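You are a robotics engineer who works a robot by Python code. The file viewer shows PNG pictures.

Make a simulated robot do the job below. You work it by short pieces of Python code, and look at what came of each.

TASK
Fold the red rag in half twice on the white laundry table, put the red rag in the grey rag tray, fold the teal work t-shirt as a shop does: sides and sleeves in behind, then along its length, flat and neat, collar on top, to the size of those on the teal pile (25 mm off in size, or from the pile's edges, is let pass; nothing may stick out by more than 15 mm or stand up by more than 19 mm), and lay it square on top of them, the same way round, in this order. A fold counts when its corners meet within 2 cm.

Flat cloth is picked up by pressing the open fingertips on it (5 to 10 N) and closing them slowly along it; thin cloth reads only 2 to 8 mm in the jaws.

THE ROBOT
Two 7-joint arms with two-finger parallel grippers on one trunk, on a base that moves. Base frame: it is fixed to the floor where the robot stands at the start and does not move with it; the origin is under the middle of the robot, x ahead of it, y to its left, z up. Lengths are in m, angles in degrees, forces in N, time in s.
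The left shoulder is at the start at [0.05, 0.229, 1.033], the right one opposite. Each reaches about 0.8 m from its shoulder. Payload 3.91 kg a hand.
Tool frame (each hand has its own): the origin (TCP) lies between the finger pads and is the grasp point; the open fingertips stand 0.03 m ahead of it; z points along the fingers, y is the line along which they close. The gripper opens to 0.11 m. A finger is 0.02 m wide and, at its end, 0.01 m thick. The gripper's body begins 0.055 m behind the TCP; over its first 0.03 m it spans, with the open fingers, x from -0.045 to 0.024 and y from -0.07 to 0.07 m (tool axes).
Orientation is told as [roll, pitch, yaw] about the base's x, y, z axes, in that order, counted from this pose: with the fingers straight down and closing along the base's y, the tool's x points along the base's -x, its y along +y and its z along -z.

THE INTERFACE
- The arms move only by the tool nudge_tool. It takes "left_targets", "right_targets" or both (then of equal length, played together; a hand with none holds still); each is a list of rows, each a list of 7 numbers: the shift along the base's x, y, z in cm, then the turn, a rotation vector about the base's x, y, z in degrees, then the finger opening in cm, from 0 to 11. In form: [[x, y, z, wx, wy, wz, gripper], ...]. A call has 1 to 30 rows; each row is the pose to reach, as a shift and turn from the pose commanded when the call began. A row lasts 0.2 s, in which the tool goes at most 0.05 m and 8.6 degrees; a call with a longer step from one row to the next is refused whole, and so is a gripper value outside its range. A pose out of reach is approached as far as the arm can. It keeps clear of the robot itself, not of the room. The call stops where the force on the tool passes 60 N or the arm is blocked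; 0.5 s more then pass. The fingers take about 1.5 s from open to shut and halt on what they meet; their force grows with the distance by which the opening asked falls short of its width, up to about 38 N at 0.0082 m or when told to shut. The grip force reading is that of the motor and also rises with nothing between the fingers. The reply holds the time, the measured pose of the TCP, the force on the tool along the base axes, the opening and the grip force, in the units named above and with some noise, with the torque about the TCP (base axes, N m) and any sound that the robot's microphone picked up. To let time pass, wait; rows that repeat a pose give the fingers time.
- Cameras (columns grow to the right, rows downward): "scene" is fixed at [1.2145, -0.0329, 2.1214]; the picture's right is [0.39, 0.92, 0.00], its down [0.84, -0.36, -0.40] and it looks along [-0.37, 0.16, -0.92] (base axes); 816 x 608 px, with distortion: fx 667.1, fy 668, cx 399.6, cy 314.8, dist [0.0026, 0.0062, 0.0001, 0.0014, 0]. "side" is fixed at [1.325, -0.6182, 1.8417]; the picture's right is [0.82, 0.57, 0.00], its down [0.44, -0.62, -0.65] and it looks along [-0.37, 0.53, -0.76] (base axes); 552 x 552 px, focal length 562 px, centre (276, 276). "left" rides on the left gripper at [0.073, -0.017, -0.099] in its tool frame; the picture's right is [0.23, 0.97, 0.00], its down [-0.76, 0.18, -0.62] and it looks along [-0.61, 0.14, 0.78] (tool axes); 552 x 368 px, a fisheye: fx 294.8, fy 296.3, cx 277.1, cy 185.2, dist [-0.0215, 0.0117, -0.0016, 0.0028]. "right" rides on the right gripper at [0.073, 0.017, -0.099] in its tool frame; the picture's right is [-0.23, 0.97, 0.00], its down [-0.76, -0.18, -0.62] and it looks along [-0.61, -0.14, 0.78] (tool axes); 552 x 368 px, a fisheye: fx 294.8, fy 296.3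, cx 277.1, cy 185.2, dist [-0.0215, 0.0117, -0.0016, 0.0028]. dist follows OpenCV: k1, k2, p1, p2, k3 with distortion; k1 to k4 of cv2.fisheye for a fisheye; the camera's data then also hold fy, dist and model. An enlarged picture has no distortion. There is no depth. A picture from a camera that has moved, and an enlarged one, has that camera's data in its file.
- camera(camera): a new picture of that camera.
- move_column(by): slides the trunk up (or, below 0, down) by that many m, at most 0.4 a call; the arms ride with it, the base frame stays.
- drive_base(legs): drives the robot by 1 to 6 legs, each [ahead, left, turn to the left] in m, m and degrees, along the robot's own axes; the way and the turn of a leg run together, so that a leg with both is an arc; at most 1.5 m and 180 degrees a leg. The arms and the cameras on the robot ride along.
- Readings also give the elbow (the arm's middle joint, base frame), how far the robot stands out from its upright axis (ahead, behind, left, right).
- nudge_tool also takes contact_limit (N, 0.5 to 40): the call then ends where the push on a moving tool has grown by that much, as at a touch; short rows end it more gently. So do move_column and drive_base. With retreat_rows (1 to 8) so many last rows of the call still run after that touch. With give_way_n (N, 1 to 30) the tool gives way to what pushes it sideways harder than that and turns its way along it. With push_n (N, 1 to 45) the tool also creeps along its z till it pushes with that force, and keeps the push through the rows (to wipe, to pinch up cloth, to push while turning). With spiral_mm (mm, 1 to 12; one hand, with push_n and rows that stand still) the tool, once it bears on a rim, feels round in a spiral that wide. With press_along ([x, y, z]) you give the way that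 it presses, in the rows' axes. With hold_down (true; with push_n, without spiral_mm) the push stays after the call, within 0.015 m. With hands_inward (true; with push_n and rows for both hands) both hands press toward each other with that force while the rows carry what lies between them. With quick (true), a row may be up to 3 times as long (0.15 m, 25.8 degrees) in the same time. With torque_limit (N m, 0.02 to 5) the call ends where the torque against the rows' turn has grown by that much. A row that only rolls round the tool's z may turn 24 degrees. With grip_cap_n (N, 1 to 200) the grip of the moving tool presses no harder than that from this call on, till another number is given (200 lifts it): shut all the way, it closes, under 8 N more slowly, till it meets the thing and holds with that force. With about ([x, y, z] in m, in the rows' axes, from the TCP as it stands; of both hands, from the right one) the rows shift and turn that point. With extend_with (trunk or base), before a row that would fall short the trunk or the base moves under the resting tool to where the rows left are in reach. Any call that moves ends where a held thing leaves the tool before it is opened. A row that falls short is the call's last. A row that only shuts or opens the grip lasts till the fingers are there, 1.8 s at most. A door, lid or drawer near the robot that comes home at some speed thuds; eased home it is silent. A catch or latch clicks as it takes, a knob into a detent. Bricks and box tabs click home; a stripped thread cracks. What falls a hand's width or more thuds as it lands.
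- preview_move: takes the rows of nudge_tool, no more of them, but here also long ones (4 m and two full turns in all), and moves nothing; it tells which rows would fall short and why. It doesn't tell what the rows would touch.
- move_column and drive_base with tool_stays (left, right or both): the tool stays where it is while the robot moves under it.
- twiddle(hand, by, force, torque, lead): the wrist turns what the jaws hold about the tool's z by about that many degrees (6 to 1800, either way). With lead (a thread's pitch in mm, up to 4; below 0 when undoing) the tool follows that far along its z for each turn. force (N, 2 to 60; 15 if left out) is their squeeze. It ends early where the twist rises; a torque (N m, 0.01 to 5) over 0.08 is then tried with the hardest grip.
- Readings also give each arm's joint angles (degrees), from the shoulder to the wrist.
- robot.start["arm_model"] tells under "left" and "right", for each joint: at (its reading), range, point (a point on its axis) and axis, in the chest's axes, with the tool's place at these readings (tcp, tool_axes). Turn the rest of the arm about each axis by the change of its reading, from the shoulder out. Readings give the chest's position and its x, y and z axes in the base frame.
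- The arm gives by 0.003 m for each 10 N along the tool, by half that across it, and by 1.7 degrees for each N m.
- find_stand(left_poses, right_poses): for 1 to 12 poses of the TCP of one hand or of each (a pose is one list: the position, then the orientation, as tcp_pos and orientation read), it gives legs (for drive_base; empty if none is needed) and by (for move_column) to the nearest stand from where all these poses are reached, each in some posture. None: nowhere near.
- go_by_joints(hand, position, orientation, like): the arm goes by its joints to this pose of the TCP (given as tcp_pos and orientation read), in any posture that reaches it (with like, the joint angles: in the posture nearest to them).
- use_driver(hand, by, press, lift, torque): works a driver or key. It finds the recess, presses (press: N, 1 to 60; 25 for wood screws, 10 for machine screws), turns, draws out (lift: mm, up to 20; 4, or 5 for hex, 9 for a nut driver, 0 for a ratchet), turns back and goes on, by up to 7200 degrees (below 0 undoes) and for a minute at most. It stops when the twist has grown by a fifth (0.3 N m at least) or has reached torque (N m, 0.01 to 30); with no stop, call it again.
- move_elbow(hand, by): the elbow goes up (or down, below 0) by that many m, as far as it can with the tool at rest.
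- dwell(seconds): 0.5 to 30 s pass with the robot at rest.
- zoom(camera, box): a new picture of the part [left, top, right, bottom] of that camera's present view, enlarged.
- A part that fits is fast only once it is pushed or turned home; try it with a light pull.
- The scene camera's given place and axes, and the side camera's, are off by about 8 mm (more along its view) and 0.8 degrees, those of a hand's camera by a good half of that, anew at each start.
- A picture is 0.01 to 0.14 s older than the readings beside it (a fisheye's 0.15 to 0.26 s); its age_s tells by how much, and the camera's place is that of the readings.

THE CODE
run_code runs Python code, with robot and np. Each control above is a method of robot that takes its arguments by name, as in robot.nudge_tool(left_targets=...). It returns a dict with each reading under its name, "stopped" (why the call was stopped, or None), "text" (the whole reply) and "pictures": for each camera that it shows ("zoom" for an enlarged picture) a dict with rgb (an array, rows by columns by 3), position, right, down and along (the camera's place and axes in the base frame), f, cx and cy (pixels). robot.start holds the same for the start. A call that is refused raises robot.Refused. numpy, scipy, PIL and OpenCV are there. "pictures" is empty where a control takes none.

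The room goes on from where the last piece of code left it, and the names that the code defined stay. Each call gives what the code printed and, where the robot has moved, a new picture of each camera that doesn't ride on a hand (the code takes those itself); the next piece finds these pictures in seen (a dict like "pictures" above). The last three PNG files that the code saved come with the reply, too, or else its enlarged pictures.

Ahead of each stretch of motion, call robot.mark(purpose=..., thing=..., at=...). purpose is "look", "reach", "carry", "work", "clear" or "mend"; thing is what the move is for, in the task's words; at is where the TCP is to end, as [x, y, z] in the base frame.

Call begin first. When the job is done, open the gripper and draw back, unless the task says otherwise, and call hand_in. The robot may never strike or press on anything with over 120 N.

Request:
begin()

```text
The code runs in /workdir/runs/start0.
time: 0.0
left_tcp_pos: [0.5091, 0.2735, 1.1123]
left_orientation: [0.3, 0.2, 0.2]
left_ft_force: [0.0, 0.0, 0.0]
left_wrist_torque: [0.0, 0.0, 0.0]
left_width: 0.1099
left_gripper_force: 0.0
left_joint angles: [139.2, 31.5, -127.1, 65.5, 128.9, -101.6, 24.3]
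left_elbow: [0.2369, 0.378, 1.231]
right_tcp_pos: [0.4076, -0.0825, 1.1604]
right_orientation: [-0.5, -0.2, 0.0]
right_ft_force: [0.0, 0.0, 0.0]
right_wrist_torque: [0.0, 0.0, 0.0]
right_width: 0.1099
right_gripper_force: 0.1
right_joint angles: [151.2, 15.6, -121.2, 77.7, -33.1, 97.9, -131.2]
right_elbow: [0.2051, -0.2961, 1.294]
trunk travel left (down, up): [-0.253, 0.25]
robot x, y, heading: [0.001, 0.0017, 0.0]
stands out: [0.55, 0.3, 0.45, 0.37]
chest position: [0.0002, -0.0001, 1.0329]
chest axes: [[1.0, 0.0, 0.0], [0.0, 1.0, 0.0], [0.0, 0.0, 1.0]]
at 0 s; pictures: scene, side
```

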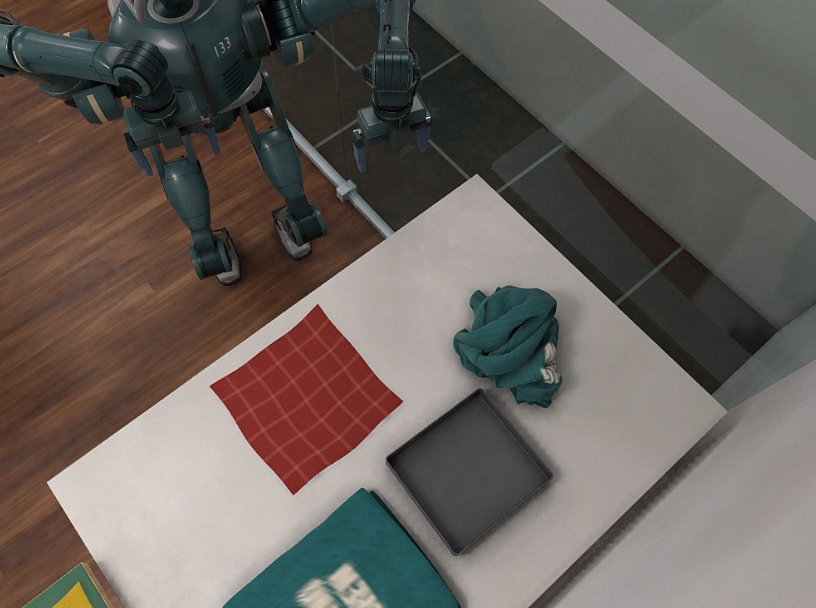

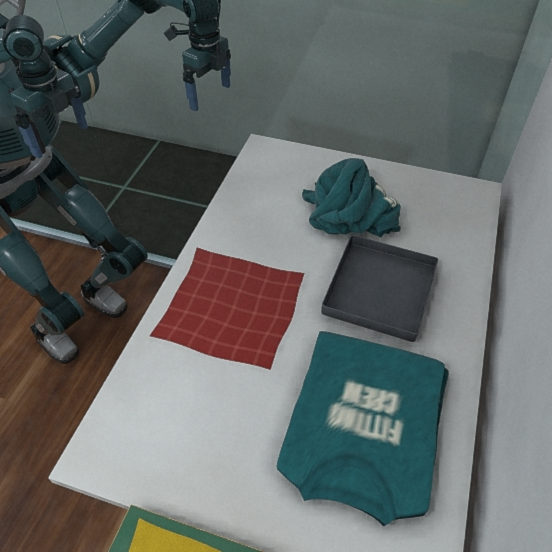

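```python
import numpy as np, cv2
from PIL import Image
print(robot.start.keys())
for k,v in robot.start['pictures'].items():
    print(k,{a:(b if a!='rgb' else b.shape) for a,b in v.items()})
print(robot.start['arm_model'])
def save(p,name):
    Image.fromarray(np.asarray(p['rgb'] if isinstance(p,dict) else p).astype(np.uint8)).save(name)
r=robot.zoom(camera='scene',box=[420,260,600,420]); save(r['pictures']['zoom'],'a.png')
print({a:(b if a!='rgb' else b.shape) for a,b in r['pictures']['zoom'].items()})
r=robot.zoom(camera='side',box=[260,300,500,540]); save(r['pictures']['zoom'],'b.png')
r=robot.zoom(camera='side',box=[290,135,420,265]); save(r['pictures']['zoom'],'c.png')
```

```text
dict_keys(['stopped', 'text', 'time', 'left_tcp_pos', 'left_orientation', 'left_ft_force', 'left_wrist_torque', 'left_width', 'left_gripper_force', 'left_joint angles', 'left_elbow', 'right_tcp_pos', 'right_orientation', 'right_ft_force', 'right_wrist_torque', 'right_width', 'right_gripper_force', 'right_joint angles', 'right_elbow', 'trunk travel left (down, up)', 'robot x, y, heading', 'stands out', 'chest position', 'chest axes', 'pictures', 'arm_model'])
scene {'position': array([ 1.2145, -0.0329,  2.1214]), 'right': array([0.394 , 0.9191, 0.    ]), 'down': array([ 0.8432, -0.3614, -0.3981]), 'along': array([-0.3659,  0.1568, -0.9174]), 'f': 667.1, 'cx': 399.6, 'cy': 314.8, 'fy': 668.0, 'dist': array([0.0026, 0.0062, 0.0001, 0.0014, 0.    ]), 'model': 'radial', 'age_s': 0.09, 'rgb': (608, 816, 3)}
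right {'position': array([ 0.3351, -0.0649,  1.2592]), 'right': array([ 0.2258,  0.9742, -0.0065]), 'down': array([ 0.7592, -0.1718,  0.6278]), 'along': array([ 0.6104, -0.1467, -0.7783]), 'f': 294.8, 'cx': 277.1, 'cy': 185.2, 'fy': 296.3, 'dist': array([-0.0215,  0.0117, -0.0016,  0.0028]), 'model': 'fisheye', 'age_s': 0.227, 'rgb': (368, 552, 3)}
left {'position': array([0.4364, 0.2564, 1.2109]), 'right': array([-0.2313,  0.9729,  0.0072]), 'down': array([0.7623, 0.1767, 0.6226]), 'along': array([ 0.6045,  0.1495, -0.7824]), 'f': 294.8, 'cx': 277.1, 'cy': 185.2, 'fy': 296.3, 'dist': array([-0.0215,  0.0117, -0.0016,  0.0028]), 'model': 'fisheye', 'age_s': 0.227, 'rgb': (368, 552, 3)}
side {'position': array([ 1.325 , -0.6182,  1.8417]), 'right': array([0.8187, 0.5742, 0.    ]), 'down': array([ 0.4381, -0.6247, -0.6464]), 'along': array([-0.3712,  0.5292, -0.763 ]), 'f': 562.5, 'cx': 276.0, 'cy': 276.0, 'age_s': 0.085, 'rgb': (552, 552, 3)}
{'left': {'at': [139.15, 31.54, -127.1, 65.47, 128.93, -101.59, 24.29], 'range': [[-66.0, 170.0], [-23.0, 147.0], [-147.0, 147.0], [2.0, 144.0], [-164.0, 164.0], [-115.0, 115.0], [-172.0, 172.0]], 'point': [[0.05, 0.1646, 0.0], [0.05, 0.229, 0.0], [0.1018, 0.2776, 0.06], [0.2374, 0.3776, 0.1983], [0.3274, 0.3542, 0.2295], [0.5099, 0.2723, 0.2694], [0.5097, 0.2727, 0.2144]], 'axis': [[0.0, -1.0, 0.0], [-0.7564, 0.0, 0.6541], [-0.5574, -0.5231, -0.6447], [0.397, 0.514, -0.7604], [-0.8948, 0.4013, -0.1959], [-0.4085, -0.9128, -0.0039], [0.0031, -0.0057, 1.0]], 'slides': [False, False, False, False, False, False, False], 'tcp': [0.5093, 0.2734, 0.0794], 'tool_axes': [[-1.0, -0.0032, 0.0031], [-0.0032, 1.0, 0.0057], [-0.0031, 0.0057, -1.0]]}, 'right': {'at': [151.2, 15.64, -121.21, 77.68, -33.12, 97.94, -131.15], 'range': [[-66.0, 170.0],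 [-23.0, 147.0], [-147.0, 147.0], [2.0, 144.0], [-164.0, 164.0], [-115.0, 115.0], [-172.0, 172.0]], 'point': [[0.05, -0.1646, 0.0], [0.05, -0.229, 0.0], [0.0931, -0.2541, 0.0785], [0.2051, -0.2961, 0.2606], [0.2743, -0.2332, 0.2902], [0.4071, -0.0808, 0.3174], [0.4073, -0.0813, 0.2624]], 'axis': [[0.0, -1.0, 0.0], [0.8763, 0.0, -0.4818], [0.4639, -0.2697, 0.8438], [-0.6822, 0.4989, 0.5345], [0.6511, 0.7471, 0.1336], [-0.7531, 0.6578, -0.0084], [0.0033, -0.0089, -1.0]], 'slides': [False, False, False, False, False, False, False], 'tcp': [0.4077, -0.0825, 0.1274], 'tool_axes': [[-1.0, -0.0003, -0.0033], [-0.0003, 1.0, -0.0089], [0.0033, -0.0089, -1.0]]}}
{'position': array([ 1.2145, -0.0329,  2.1214]), 'right': array([0.394 , 0.9191, 0.    ]), 'down': array([ 0.8432, -0.3614, -0.3981]), 'along': array([-0.3659,  0.1568, -0.9174]), 'f': 2528.4, 'cx': -9.8, 'cy': 207.3, 'age_s': 0.09, 'rgb': (606, 816, 3)}
at 0 s; pictures: a.png, b.png, c.png
```

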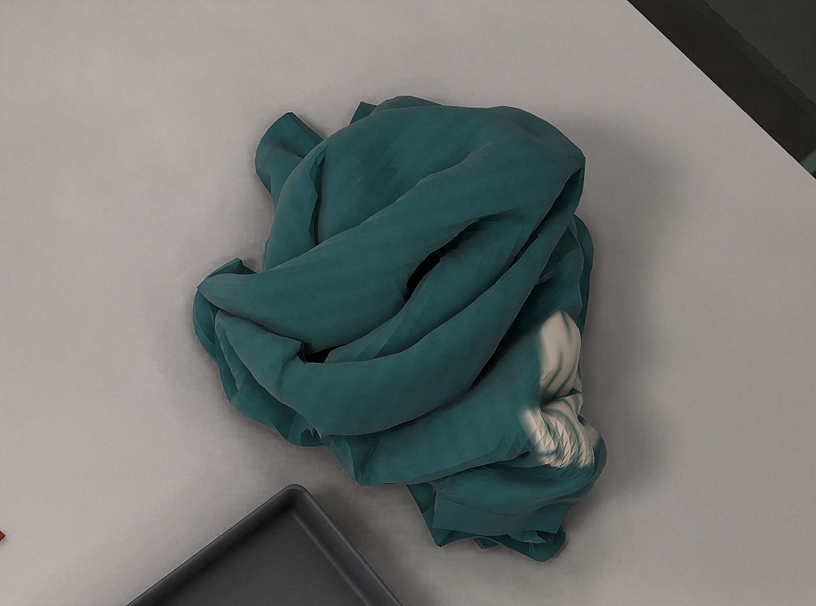

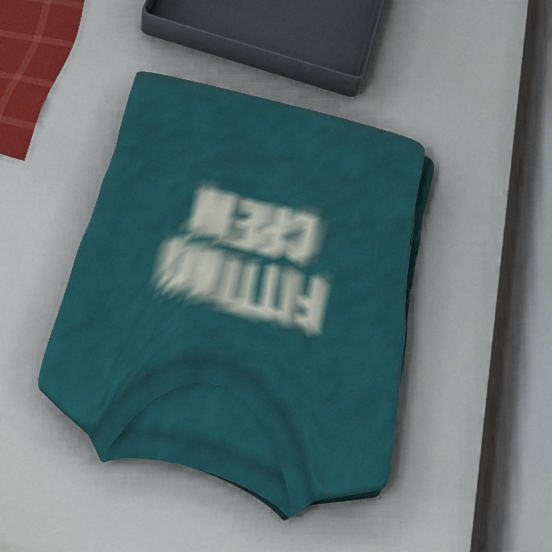

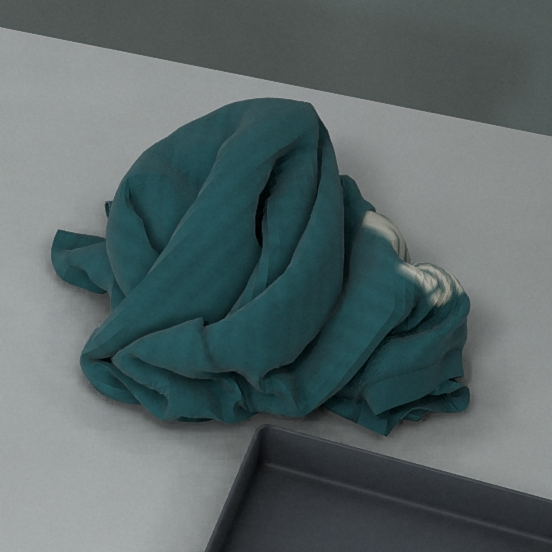

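```python
def Kof(p): return np.array([[p['f'],0,p['cx']],[0,p.get('fy',p['f']),p['cy']],[0,0,1.]])
def Rof(p): return np.array([p['right'],p['down'],p['along']],float)
def ray(p,uv):
    uv=np.array(uv,float).reshape(-1,1,2)
    if p.get('model')=='fisheye': n=cv2.fisheye.undistortPoints(uv,Kof(p),np.array(p['dist'],float))
    elif 'dist' in p: n=cv2.undistortPoints(uv,Kof(p),np.array(p['dist'],float))
    else: n=(uv-[p['cx'],p['cy']])/[p['f'],p.get('fy',p['f'])]
    n=n.reshape(-1,2); d=np.c_[n,np.ones(len(n))]@Rof(p)
    return d/np.linalg.norm(d,axis=1,keepdims=True)
def onz(p,uv,z):
    d=ray(p,uv); o=np.array(p['position'],float)
    return np.squeeze(o+d*((z-o[2])/d[:,2:3]))
def proj(p,P):
    P=np.array(P,float).reshape(-1,3); c=(P-p['position'])@Rof(p).T
    if p.get('model')=='fisheye':
        uv,_=cv2.fisheye.projectPoints(c.reshape(-1,1,3),np.zeros(3),np.zeros(3),Kof(p),np.array(p['dist'],float))
    else:
        uv,_=cv2.projectPoints(c.reshape(-1,1,3),np.zeros(3),np.zeros(3),Kof(p),np.array(p.get('dist',np.zeros(5)),float))
    return np.squeeze(uv)
def tri(*obs):
    A=np.zeros((3,3));b=np.zeros(3)
    for p,uv in obs:
        d=ray(p,uv)[0];M=np.eye(3)-np.outer(d,d);A+=M;b+=M@p['position']
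    X=np.linalg.solve(A,b)
    e=[np.linalg.norm(np.cross(X-p['position'],ray(p,uv)[0])) for p,uv in obs]
    return X,np.round(e,4)
np.set_printoptions(precision=4,suppress=True,linewidth=150)
S0=robot.start['pictures']; sc=S0['scene']; sd=S0['side']
pairs={'tab near left':((477,174),(251,133)),'tab near right':((47,483),(49,479)),'tab far left':((727,410),(501,182)),
'rag nl':((319,304),(197,248)),'rag nr':((210,386),(150,335)),'rag fr':((294,494),(271,369)),'rag fl':((403,401),(304,273)),
'tray nl':((480,389),(352,236)),'tray nr':((386,460),(322,305)),'tray fr':((456,554),(416,335)),'tray fl':((553,476),(438,258)),'pile nl':((362,488),(320,331))}
for k,(a,b) in pairs.items(): print(k,*tri((sc,a),(sd,b)))
save(S0['left'],'a.png');save(S0['right'],'b.png')
```

```text
tab near left [0.4538 0.489  0.8415] [0.0035 0.0035]
tab near right [ 0.7751 -0.5502  0.8555] [0.0111 0.0111]
tab far left [1.1459 0.6944 0.8456] [0.0013 0.0013]
rag nl [0.6182 0.0418 0.8353] [0.0065 0.0065]
rag nr [ 0.7087 -0.2195  0.8498] [0.0082 0.0082]
rag fr [ 0.9689 -0.138   0.8471] [0.006 0.006]
rag fl [0.8822 0.1199 0.842 ] [0.0046 0.0046]
tray nl [0.9258 0.2637 0.8702] [0.0039 0.0039]
tray nr [0.9805 0.0416 0.8753] [0.0027 0.0027]
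tray fr [1.1803 0.0916 0.869 ] [0.0025 0.0025]
tray fl [1.1279 0.313  0.8739] [0.0023 0.0023]
pile nl [ 1.0114 -0.0182  0.8745] [0.0041 0.0041]
at 0 s; pictures: a.png, b.png
```

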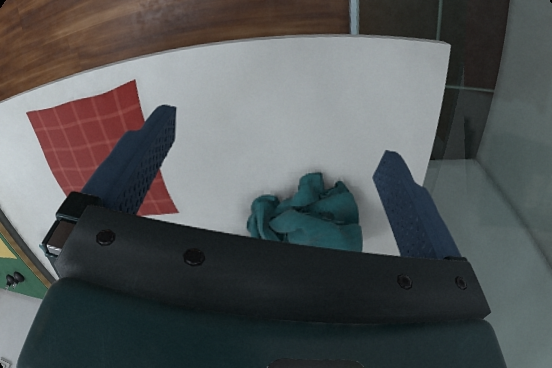

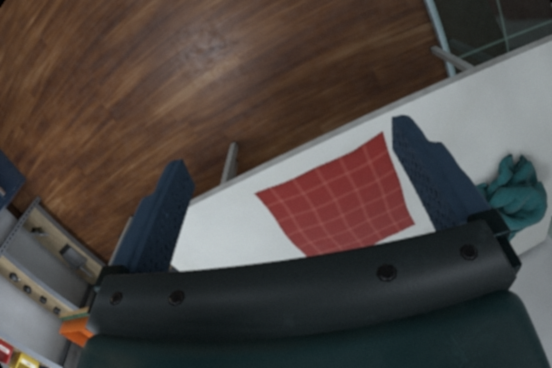

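```python
r=robot.zoom(camera='scene',box=[0,0,460,340]); save(r['pictures']['zoom'],'a.png')
r=robot.zoom(camera='side',box=[0,0,380,380]); save(r['pictures']['zoom'],'b.png')
r=robot.zoom(camera='scene',box=[170,290,450,500]); save(r['pictures']['zoom'],'c.png')
```

```text
at 0 s; pictures: a.png, b.png, c.png
```

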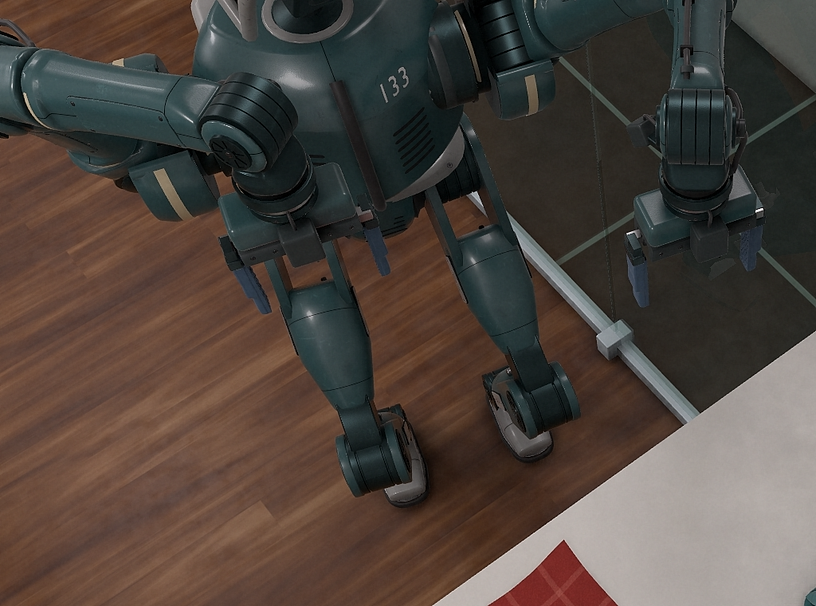

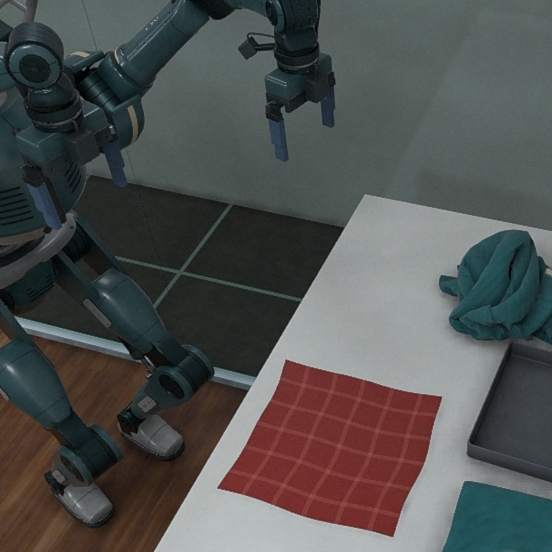

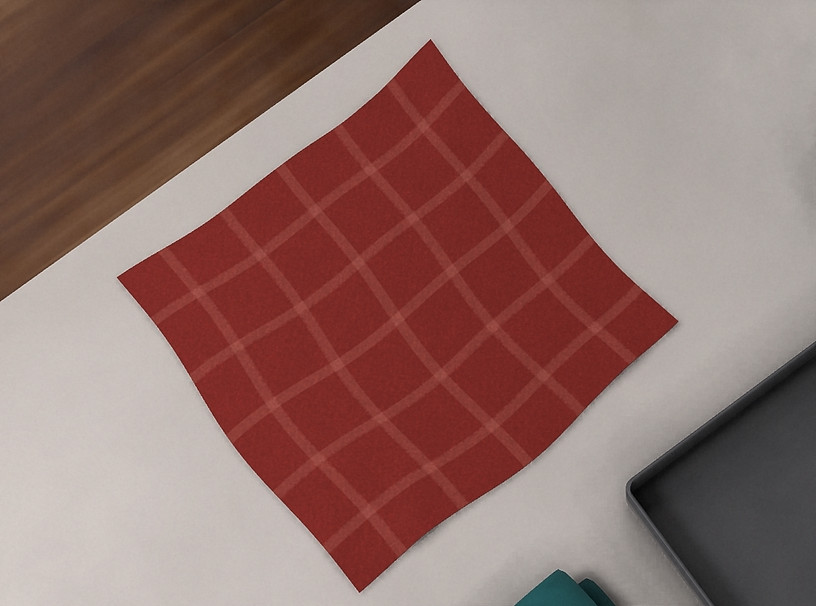

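```python
from scipy.spatial.transform import Rotation as Rot
R0=np.diag([-1.,1,-1])
def Rtool(o): return Rot.from_euler('xyz',o,degrees=True).as_matrix()@R0
def tips(st,h):
    R=Rtool(st[h+'_orientation']);p=np.array(st[h+'_tcp_pos']);w=st[h+'_width']
    return [p+R@np.array([0,s*(w/2+0.005),0.03]) for s in (-1,1)]
Z={}
def zoom(cam,box,name=None):
    p=robot.zoom(camera=cam,box=[float(b) for b in box])['pictures']['zoom']; p['cam']=cam
    if name: save(p,name)
    return p
def mark_img(p,pts,col=(255,255,0)):
    im=np.ascontiguousarray(p['rgb']).astype(np.uint8).copy()
    for u in np.array(proj(p,pts)).reshape(-1,2): cv2.drawMarker(im,(int(round(u[0])),int(round(u[1]))),col,cv2.MARKER_CROSS,10,1)
    return im
T=tips(robot.start,'left')+tips(robot.start,'right')
Z['scL']=zoom('scene',[325,90,461,192]);Z['scR']=zoom('scene',[105,100,241,202]);Z['sd']=zoom('side',[0,0,240,240])
save(mark_img(Z['scL'],T),'a.png');save(mark_img(Z['scR'],T),'b.png');save(mark_img(Z['sd'],T),'c.png')
for k in Z: print(k,proj(Z[k],T))
```

```text
scL [[ 285.2539  477.7204]
 [ 631.4632  352.8358]
 [-951.5236  511.1192]
 [-566.4682  383.5798]]
scR [[1594.4187  418.9077]
 [1940.9161  293.9191]
 [ 356.6118  452.3342]
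 [ 741.9877  324.6887]]
sd [[448.7487 257.228 ]
 [521.1773 203.9524]
 [ 89.6994 361.7032]
 [193.2238 296.2308]]
at 0 s; pictures: a.png, b.png, c.png
```

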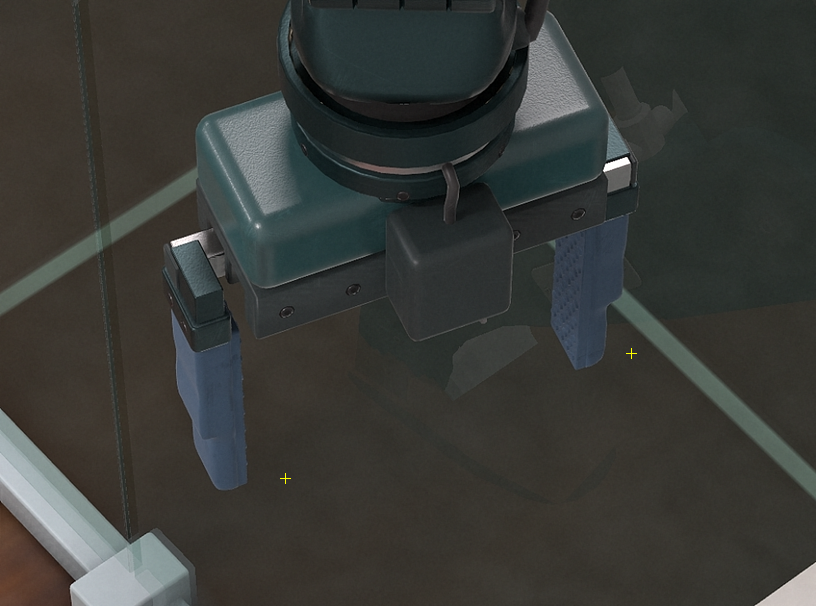

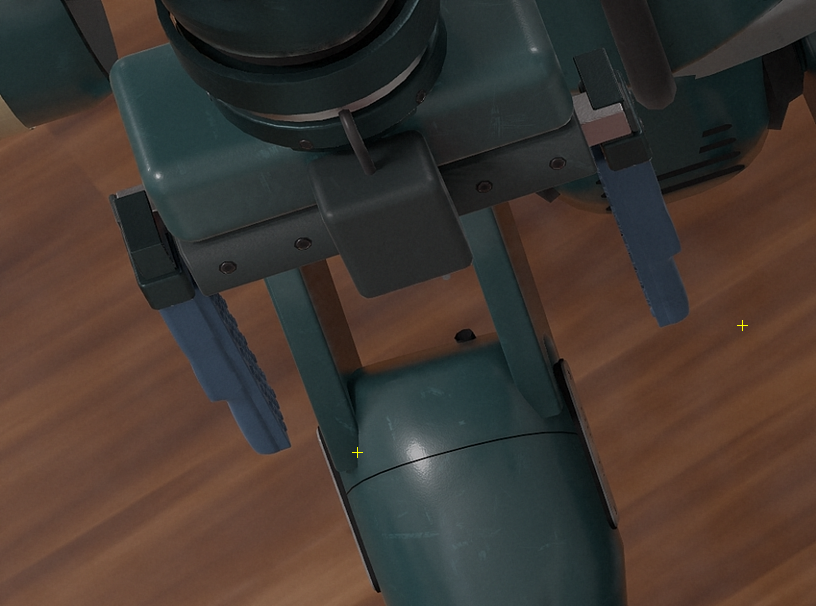

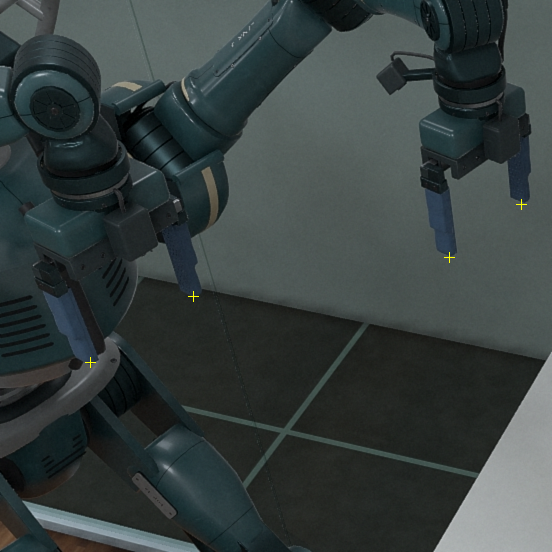

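```python
Z['sdL']=zoom('side',[160,35,252,127]);Z['sdR']=zoom('side',[5,80,97,172])
Z['scRag']=zoom('scene',[170,290,450,500]);Z['sdRag']=zoom('side',[135,215,320,400])
a=np.hstack([mark_img(Z['sdL'],T),mark_img(Z['sdR'],T),Z['sdRag']['rgb']]);save(a,'a.png')
def cornercrops(cam,uvs,h=14):
    ps=[];ims=[]
    W,H=(816,608) if cam=='scene' else (552,552)
    for u,v in uvs:
        w2,h2=(68,51) if cam=='scene' else (46,46)
        u0=min(max(u,w2),W-w2);v0=min(max(v,h2),H-h2)
        p=zoom(cam,[u0-w2,v0-h2,u0+w2,v0+h2]); base=sc if cam=='scene' else sd
        c=proj(p,base['position']+ray(base,(u,v))[0]).round().astype(int)
        im=np.pad(p['rgb'],((100,100),(100,100),(0,0)))[c[1]:c[1]+200,c[0]:c[0]+200]
        ps.append((p,c-100));ims.append(im)
    return ps,np.hstack(ims)
names=['tab near left','tab near right','tab far left']
psA,imA=cornercrops('scene',[pairs[n][0] for n in names]);psB,imB=cornercrops('side',[pairs[n][1] for n in names])
save(np.vstack([imA,imB]),'b.png')
Z['L0']=zoom('left',[0,0,552,368]);Z['R0']=zoom('right',[230,90,470,270])
save(np.vstack([cv2.resize(S0['left']['rgb'],None,fx=2,fy=2,interpolation=cv2.INTER_CUBIC)[:500],cv2.resize(S0['right']['rgb'],None,fx=2,fy=2,interpolation=cv2.INTER_CUBIC)[:560]]),'c.png')
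```

```text
at 0 s; pictures: a.png, b.png, c.png
```

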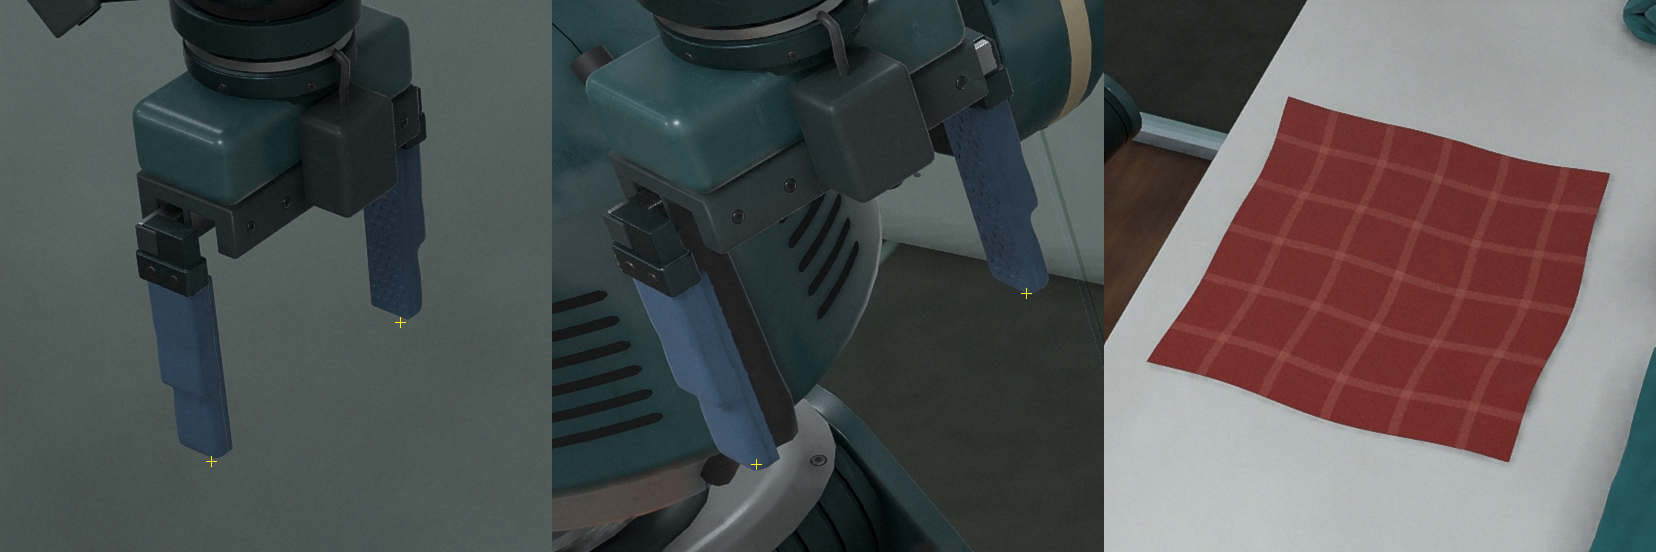

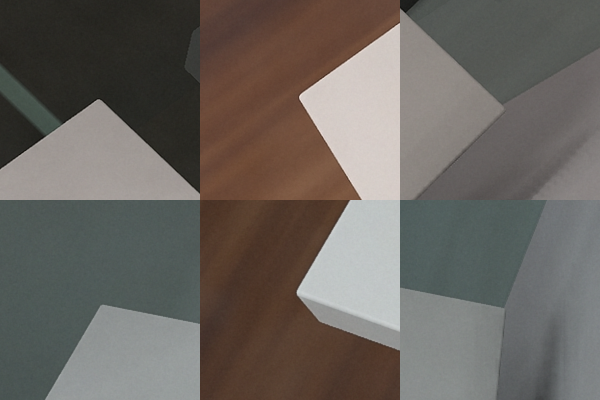

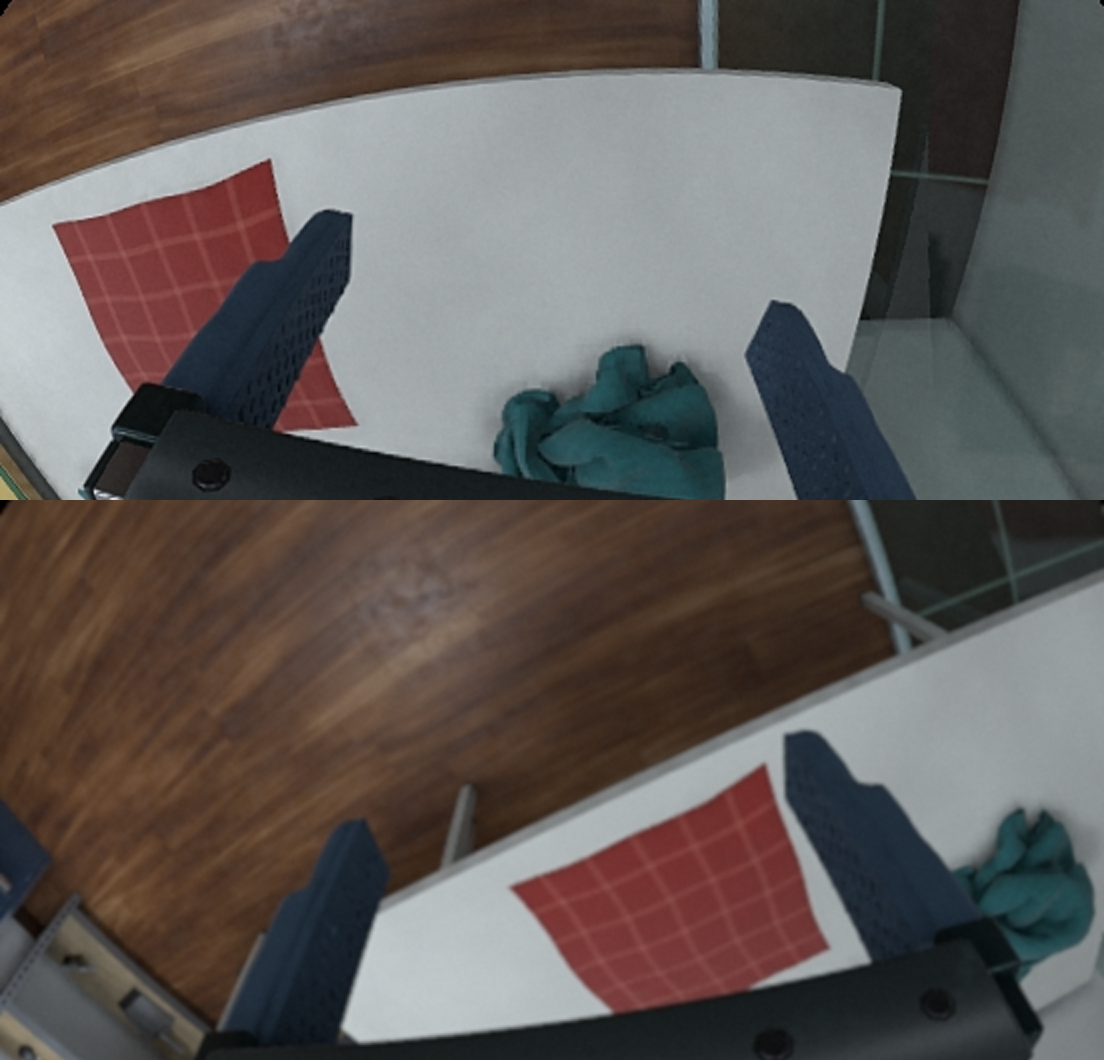

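```python
from scipy.optimize import least_squares
CAL={c:np.zeros(6) for c in ['scene','side','left','right']}
for k in ['scene','side','left','right']: S0[k]['cam']=k
def cal(p,x=None):
    x=CAL[p['cam']] if x is None else x
    R=Rof(p); q=dict(p)
    R2=Rot.from_rotvec(x[:3]).as_matrix()@R
    q['right'],q['down'],q['along']=R2; q['position']=np.array(p['position'])+R.T@x[3:]
    return q
OBS=[] # (pic,uv,name or 3D, sigma in px)
def tp(st,h,loc): return np.array(st[h+'_tcp_pos'])+Rtool(st[h+'_orientation'])@np.array(loc)
st=robot.start
for pic,h,loc,uv in [('scL','left',(-.009,-.06,.03),(231,488)),('scL','left',(-.009,.06,.03),(591,366)),('scR','right',(-.009,-.06,.03),(275,452)),('scR','right',(-.009,.06,.03),(675,322)),
  ('sdL','left',(-.009,-.064,.03),(219,458)),('sdL','left',(-.009,.055,.03),(408,319)),('sdR','right',(-.009,-.064,.03),(206,470)),('sdR','right',(-.009,.055,.03),(479,293))]:
    OBS.append((Z[pic],uv,tp(st,h,loc),0.0035))
for n,a,b in [('rnl',(431,39),(184,96)),('rnr',(117,277),(43,362)),('rfr',(360,592),(405,462)),('rfl',(678,321),(506,173))]:
    OBS+= [(Z['scRag'],a,n,.0008),(Z['sdRag'],b,n,.0008)]
for i,(n,a,b) in enumerate([('tnl',(99,98),(102,104)),('tnr',(98,96),(96,93)),('tfl',(105,107),(104,107))]):
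    OBS+=[(psA[i][0],psA[i][1]+a,n,.001),(psB[i][0],psB[i][1]+b,n,.001)]
for n,a in [('rnl',(270,159)),('rnr',(52,226)),('rfl',(358,425)),('tnl',(901,90))]: OBS.append((S0['left'],np.array(a)/2-.25,n,.002))
for n,a in [('rnl',(766,264)),('rnr',(511,387)),('rfl',(829,448))]: OBS.append((S0['right'],np.array(a)/2-.25,n,.002))
PTS={'rnl':[.618,.042],'rnr':[.709,-.22],'rfr':[.969,-.138],'rfl':[.882,.12],'tnl':[.454,.489],'tnr':[.775,-.55],'tfl':[1.146,.694]}
ZPRIOR=[0.845,0.05]
def BA():
    global ZT
    cams=list(CAL);ns=list(PTS)
    def res(x):
        r=[];zt=x[24]
        for i,c in enumerate(cams):
            k=1 if i<2 else .6
            r+=list(x[6*i:6*i+3]/np.radians(.55*k))+list(x[6*i+3:6*i+6]/(np.array([.005,.005,.009])*k))
        r.append((zt-ZPRIOR[0])/ZPRIOR[1])
        for p,uv,n,s in OBS:
            i=cams.index(p['cam']);q=cal(p,x[6*i:6*i+6])
            if isinstance(n,str): j=ns.index(n);P=np.r_[x[25+2*j:27+2*j],zt+(.002 if n[0]=='r' else -.001)]
            else: P=n
            r+=list(np.cross(P-q['position'],ray(q,uv)[0])/s)
        return np.array(r)
    x0=np.r_[np.concatenate([CAL[c] for c in cams]),.845,np.concatenate([PTS[n] for n in ns])]
    s=least_squares(res,x0,x_scale=.01);x=s.x
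    for i,c in enumerate(cams): CAL[c]=x[6*i:6*i+6];print(c,np.degrees(CAL[c][:3]),CAL[c][3:])
    for j,n in enumerate(ns): PTS[n]=x[25+2*j:27+2*j]
    ZT=x[24];print('zt',ZT,PTS);print(np.linalg.norm(s.fun[25:].reshape(-1,3),axis=1).round(1))
BA()
a,b,c=PTS['tnl'],PTS['tnr'],PTS['tfl']
print(np.linalg.norm(a-b),np.linalg.norm(c-a),np.degrees(np.arctan2(*(a-b)[::-1]))-90,np.degrees(np.arctan2(*(c-a)[::-1])))
```

```text
scene [-0.0329 -0.9565  0.6332] [0.0014 0.0005 0.013 ]
side [ 0.2665 -0.0473  0.0738] [ 0.0018 -0.0014 -0.0014]
left [0.1575 0.4972 0.057 ] [-0.0024  0.0016 -0.0047]
right [-0.4229  0.1499  0.1188] [-0.0024 -0.0038 -0.0057]
zt 0.7969777838817267 {'rnl': array([0.6049, 0.0641]), 'rnr': array([ 0.694 , -0.2033]), 'rfr': array([ 0.9645, -0.1181]), 'rfl': array([0.8754, 0.149 ]), 'tnl': array([0.4304, 0.5286]), 'tnr': array([ 0.7577, -0.5444]), 'tfl': array([1.1474, 0.7504])}
[0.2 0.5 0.6 0.  0.5 0.6 0.4 0.5 0.3 0.4 0.6 0.7 0.2 0.2 0.1 0.3 0.4 0.4 0.4 0.4 0.3 0.3 0.1 0.7 0.3 0.3 0.4 1.1 0.8]
1.1218391019484653 0.7504506434536917 16.963485621966072 17.190831064371192
at 0 s; pictures: none, as the robot has not moved
```

```python
TH=np.radians(17.05); OT=np.r_[(PTS['tnl']+PTS['tnr'])/2,0]
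RT=Rot.from_euler('z',TH).as_matrix()
def B(P): return np.array(P,float)@RT.T+OT     # table -> base
def Tb(P): return (np.array(P,float)-OT)@RT    # base -> table
def top(p,xr=(-.1,.8),yr=(-.6,.6),z=None,s=1000,grid=.05,pts=None):
    # robot at the bottom, +Y to the left, +X up
    z=ZT if z is None else z; q=cal(p)
    xs=np.arange(xr[1],xr[0],-1/s);ys=np.arange(yr[1],yr[0],-1/s)
    X,Y=np.meshgrid(xs,ys,indexing='ij');P=B(np.c_[X.ravel(),Y.ravel(),np.full(X.size,z)])
    c=(P-q['position'])@Rof(q).T;n=c[:,:2]/np.maximum(c[:,2:],1e-3)
    if q.get('model')=='fisheye':
        r=np.linalg.norm(n,axis=1);t=np.arctan(r);k=q['dist'];n=n*(t*(1+k[0]*t**2+k[1]*t**4+k[2]*t**6+k[3]*t**8)/np.maximum(r,1e-9))[:,None]
    elif 'dist' in q:
        k=q['dist'];r2=(n**2).sum(1);x,y=n.T;f=1+k[0]*r2+k[1]*r2**2
        n=np.c_[x*f+2*k[2]*x*y+k[3]*(r2+2*x*x),y*f+k[2]*(r2+2*y*y)+2*k[3]*x*y]
    u=(n[:,0]*q['f']+q['cx']).reshape(X.shape).astype(np.float32);v=(n[:,1]*q.get('fy',q['f'])+q['cy']).reshape(X.shape).astype(np.float32)
    im=cv2.remap(np.asarray(q['rgb']).astype(np.uint8),u,v,cv2.INTER_CUBIC)
    return deco(im,xr,yr,s,grid,pts)
def deco(im,xr,yr,s,grid,pts=None):
    if grid:
        ov=im.copy()
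        for x in np.arange(np.ceil(xr[0]/grid-1e-6),xr[1]/grid)*grid:
            r=int(round((xr[1]-x)*s));cv2.line(ov,(0,r),(im.shape[1],r),(255,255,0),1);cv2.putText(im,'%d'%round(x*100),(2,r-2),0,.45,(0,0,255),1);cv2.putText(ov,'%d'%round(x*100),(2,r-2),0,.45,(0,0,255),1)
        for y in np.arange(np.ceil(yr[0]/grid-1e-6),yr[1]/grid)*grid:
            r=int(round((yr[1]-y)*s));cv2.line(ov,(r,0),(r,im.shape[0]),(255,255,0),1);cv2.putText(im,'%d'%round(y*100),(r+2,12),0,.45,(0,0,255),1);cv2.putText(ov,'%d'%round(y*100),(r+2,12),0,.45,(0,0,255),1)
        im=cv2.addWeighted(im,.78,ov,.22,0)
    if pts is not None:
        for P in pts: cv2.drawMarker(im,(int(round((yr[1]-P[1])*s)),int(round((xr[1]-P[0])*s))),(255,0,255),cv2.MARKER_CROSS,10,1)
    return im
save(top(sc,z=ZT+.025),'a.png');save(top(sd,z=ZT+.025),'b.png')
for n in PTS: print(n,Tb(np.r_[PTS[n],ZT]))
for k,(a,b) in pairs.items():
    X,e=tri((cal(sc),a),(cal(sd),b));print(k,Tb(X),e)
```

```text
rnl [0.0314 0.0656 0.797 ]
rnr [ 0.0383 -0.2161  0.797 ]
rfr [ 0.3218 -0.2139  0.797 ]
rfl [0.3149 0.0675 0.797 ]
tnl [0.0008 0.5609 0.797 ]
tnr [-0.0008 -0.5609  0.797 ]
tfl [0.7513 0.5628 0.797 ]
tab near left [0.0024 0.5578 0.8005] [0.001 0.001]
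tab near right [ 0.0004 -0.5617  0.7947] [0.0003 0.0003]
tab far left [0.748  0.5601 0.8017] [0.0003 0.0003]
rag nl [0.0306 0.0684 0.7923] [0.0005 0.0005]
rag nr [ 0.0396 -0.2149  0.8019] [0.0002 0.0002]
rag fr [ 0.321  -0.2115  0.7982] [0.0005 0.0005]
rag fl [0.3137 0.0673 0.799 ] [0.0001 0.0001]
tray nl [0.4    0.1951 0.8306] [0.0002 0.0002]
tray nr [ 0.387  -0.0393  0.8333] [0.0017 0.0017]
tray fr [ 0.5996 -0.0491  0.8259] [0.0002 0.0002]
tray fl [0.6143 0.1842 0.834 ] [0. 0.]
pile nl [ 0.3994 -0.107   0.8308] [0.0003 0.0003]
at 0 s; pictures: a.png, b.png
```

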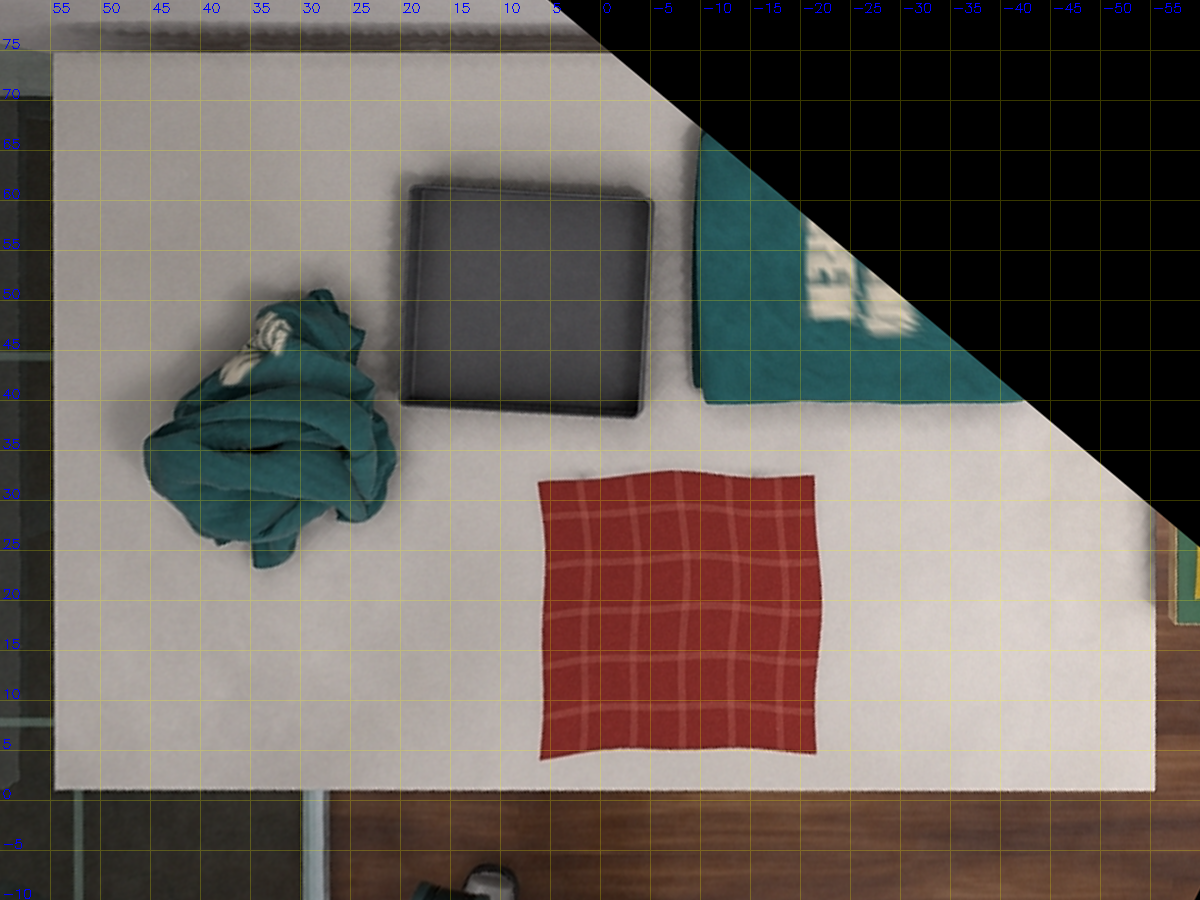

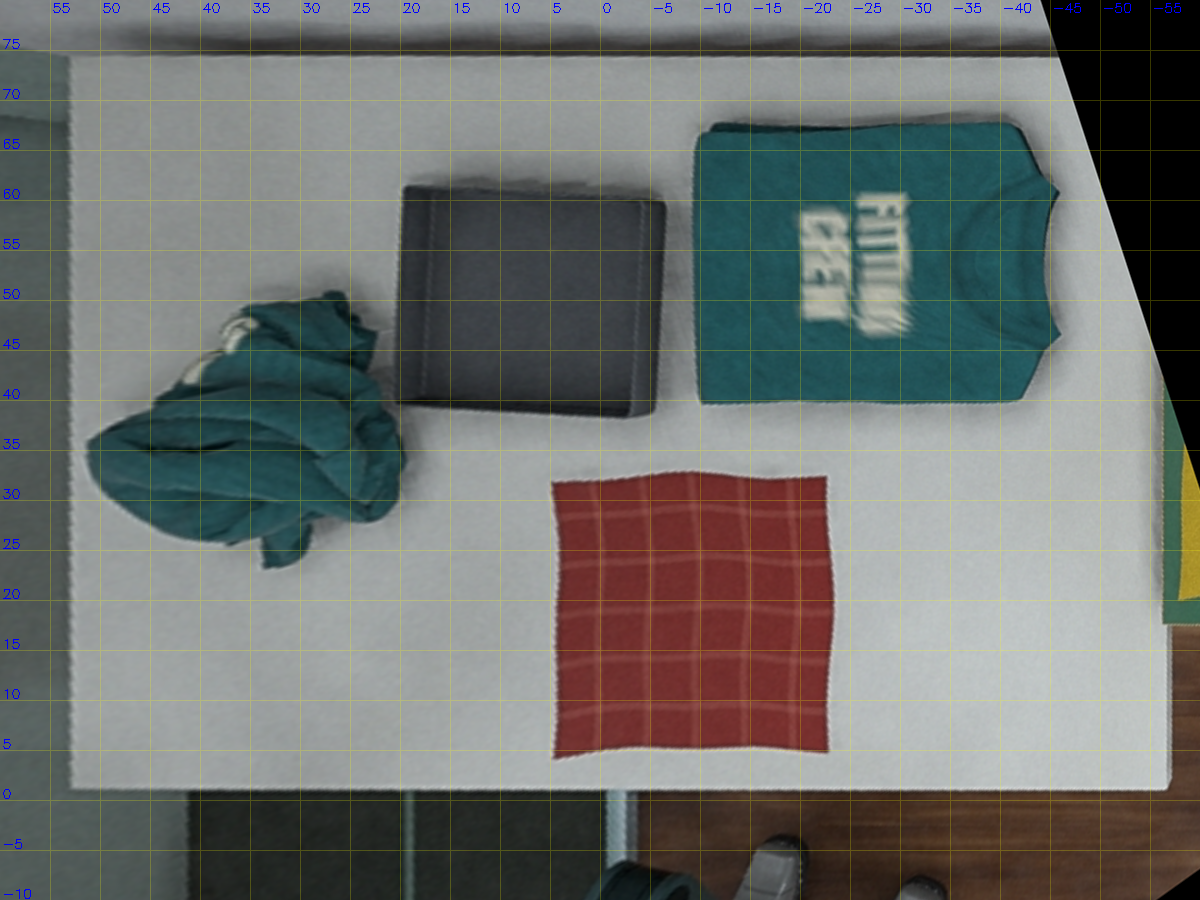

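```python
print('rail',Tb(onz(cal(sc),[(345,190),(270,110),(388,235)],0.02)))
print('rail side',Tb(onz(cal(sd),[(20,227),(170,262)],0.02)))
print('wall foot',Tb(onz(cal(sc),[(430,25),(600,190),(750,350)],0.0)),Tb(onz(cal(sd),[(70,124),(230,155)],0.0)))
print('cart',tri((cal(sc),(84,562)),(cal(sd),(131,505))), Tb(tri((cal(sc),(84,562)),(cal(sd),(131,505)))[0]))
print('legs',Tb(onz(cal(S0['right']),[(234,143),(433,48)],0.0)))
print('robot in T',Tb([0,0,0]))
zoom('scene',[240,0,816,430],'a.png');zoom('left',[330,0,552,330],'b.png');zoom('right',[0,100,260,368],'c.png')
```

```text
rail [[-0.6007  0.5823  0.02  ]
 [-1.0793  0.5846  0.02  ]
 [-0.3517  0.5832  0.02  ]]
rail side [[-1.1499  0.574   0.02  ]
 [-0.4093  0.592   0.02  ]]
wall foot [[-1.0369  1.3821  0.    ]
 [-0.003   1.3329  0.    ]
 [ 0.7661  1.2541  0.    ]] [[-1.3766  1.3648  0.    ]
 [-0.438   1.3847  0.    ]]
cart (array([ 0.9358, -0.4958,  0.8375]), array([0.0008, 0.0008])) [ 0.1837 -0.5666  0.8375]
legs [[ 0.252  -0.5433  0.    ]
 [ 0.2525  0.529   0.    ]]
robot in T [-0.5657  0.1818  0.    ]
at 0 s; pictures: a.png, b.png, c.png
```

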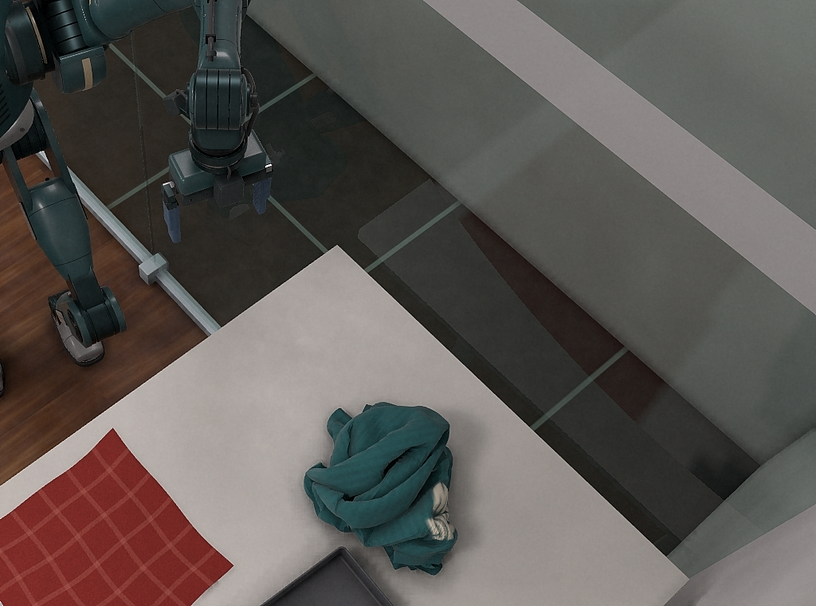

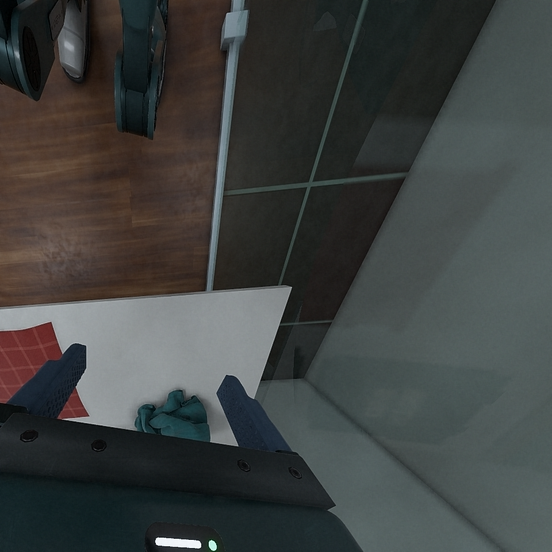

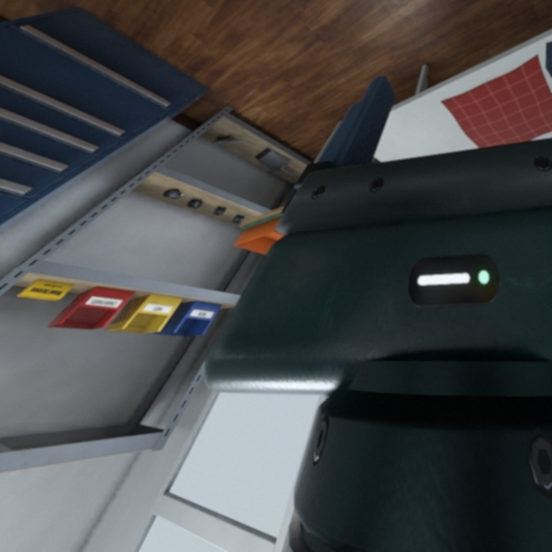

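```python
AM=robot.start['arm_model']
def fk(h,q):
    m=AM[h];R=np.eye(3);t=np.zeros(3);pts=[];axs=[]
    for i in range(7):
        a=np.array(m['axis'][i]);a=a/np.linalg.norm(a);p=np.array(m['point'][i])
        pts.append(R@p+t);axs.append(R@a)
        Ri=Rot.from_rotvec(a*np.radians(q[i]-m['at'][i])).as_matrix()
        t=R@(p-Ri@p)+t;R=R@Ri
    return R@np.array(m['tcp'])+t,R@np.array(m['tool_axes']).T,np.array(pts),np.array(axs)
def ik(h,p,R,q0,it=80):
    q=np.array(q0,float);rg=np.array(AM[h]['range']);lo,hi=rg[:,0]+3,rg[:,1]-3
    for k in range(it):
        P,Rr,pts,axs=fk(h,q);e=np.r_[p-P,.2*Rot.from_matrix(R@Rr.T).as_rotvec()]
        if np.linalg.norm(e)<3e-4: break
        J=np.vstack([np.cross(axs,P-pts).T,.2*axs.T])
        m=np.minimum(q-lo,hi-q);w=np.clip(m/25,.03,1)
        Jw=J*w;dq=np.degrees(w*(Jw.T@np.linalg.solve(Jw@Jw.T+2e-4*np.eye(6),e)))
        dq*=min(1,12/np.abs(dq).max());q=np.clip(q+dq,lo,hi)
    return q,np.linalg.norm(e),pts[3]
def Rt(yaw=0,fwd=0,left=0):
    # tool rotation in table axes: yaw about z, then fingers leaned to point forward (+X) / to the left (+Y)
    v=np.radians([left,-fwd,0.])
    return Rot.from_rotvec(v).as_matrix()@Rot.from_euler('z',yaw,degrees=True).as_matrix()@R0
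def test(h,stand,poses,q0=None):
    # stand: X,Y,heading,chest z in table axes
    q=np.array(ST[h+'_joint angles'] if q0 is None else q0,float);Rs=Rot.from_euler('z',stand[2],degrees=True).as_matrix();o=np.array([stand[0],stand[1],stand[3]])
    for p,R in poses:
        pt,Rg=Rs.T@(np.array(p)-o),Rs.T@R;P0,Rr0,_,_=fk(h,q);rv=Rot.from_matrix(Rg@Rr0.T).as_rotvec()
        for s in np.linspace(0,1,7)[1:]: q,e,el=ik(h,P0+(pt-P0)*s,Rot.from_rotvec(rv*s).as_matrix()@Rr0,q)
        print(h,np.round(p,2),'err %.3f'%e,q.round(),'elbow',(Rs@el+o).round(2))
    return q
ST=robot.start
for stand in [(-.28,-.06,0,1.15)]:
    for h,y in (('left',.04),('right',-.19)):
        test(h,stand,[((.04,y,.83),Rt(0,25)),((.18,y,.96),Rt(0,0)),((.31,y,.84),Rt(0,-15)),((.31,y,.84),Rt(0,-25))])
zoom('scene',[455,275,545,342],'a.png');zoom('scene',[495,335,595,410],'b.png');zoom('left',[235,160,375,255],'c.png')
```

```text
left [0.04 0.04 0.83] err 0.000 [  98.   20. -134.  135.   41.  -71.  130.] elbow [0.07 0.26 1.18]
left [0.18 0.04 0.96] err 0.000 [ 118.   22. -127.   98.  115.  -63.   62.] elbow [0.03 0.27 1.28]
left [0.31 0.04 0.84] err 0.004 [  80.   -9. -124.    8.  125.  -90.   15.] elbow [0.07 0.1  1.09]
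left [0.31 0.04 0.84] err 0.027 [  79.   -8. -117.    7.  121.  -95.   15.] elbow [0.07 0.11 1.09]
right [ 0.04 -0.19  0.83] err 0.000 [ 102.   23. -140.  137. -143.   67.  -49.] elbow [ 0.06 -0.4   1.19]
right [ 0.18 -0.19  0.96] err 0.000 [ 126.   21. -139.  100.  -56.   56. -126.] elbow [ 0.02 -0.39  1.31]
right [ 0.31 -0.19  0.84] err 0.000 [  83.   -5. -137.   14.  -42.   88. -166.] elbow [ 0.07 -0.25  1.1 ]
right [ 0.31 -0.19  0.84] err 0.023 [  80.   -6. -132.    8.  -45.   95. -168.] elbow [ 0.07 -0.24  1.08]
at 0 s; pictures: a.png, b.png, c.png
```

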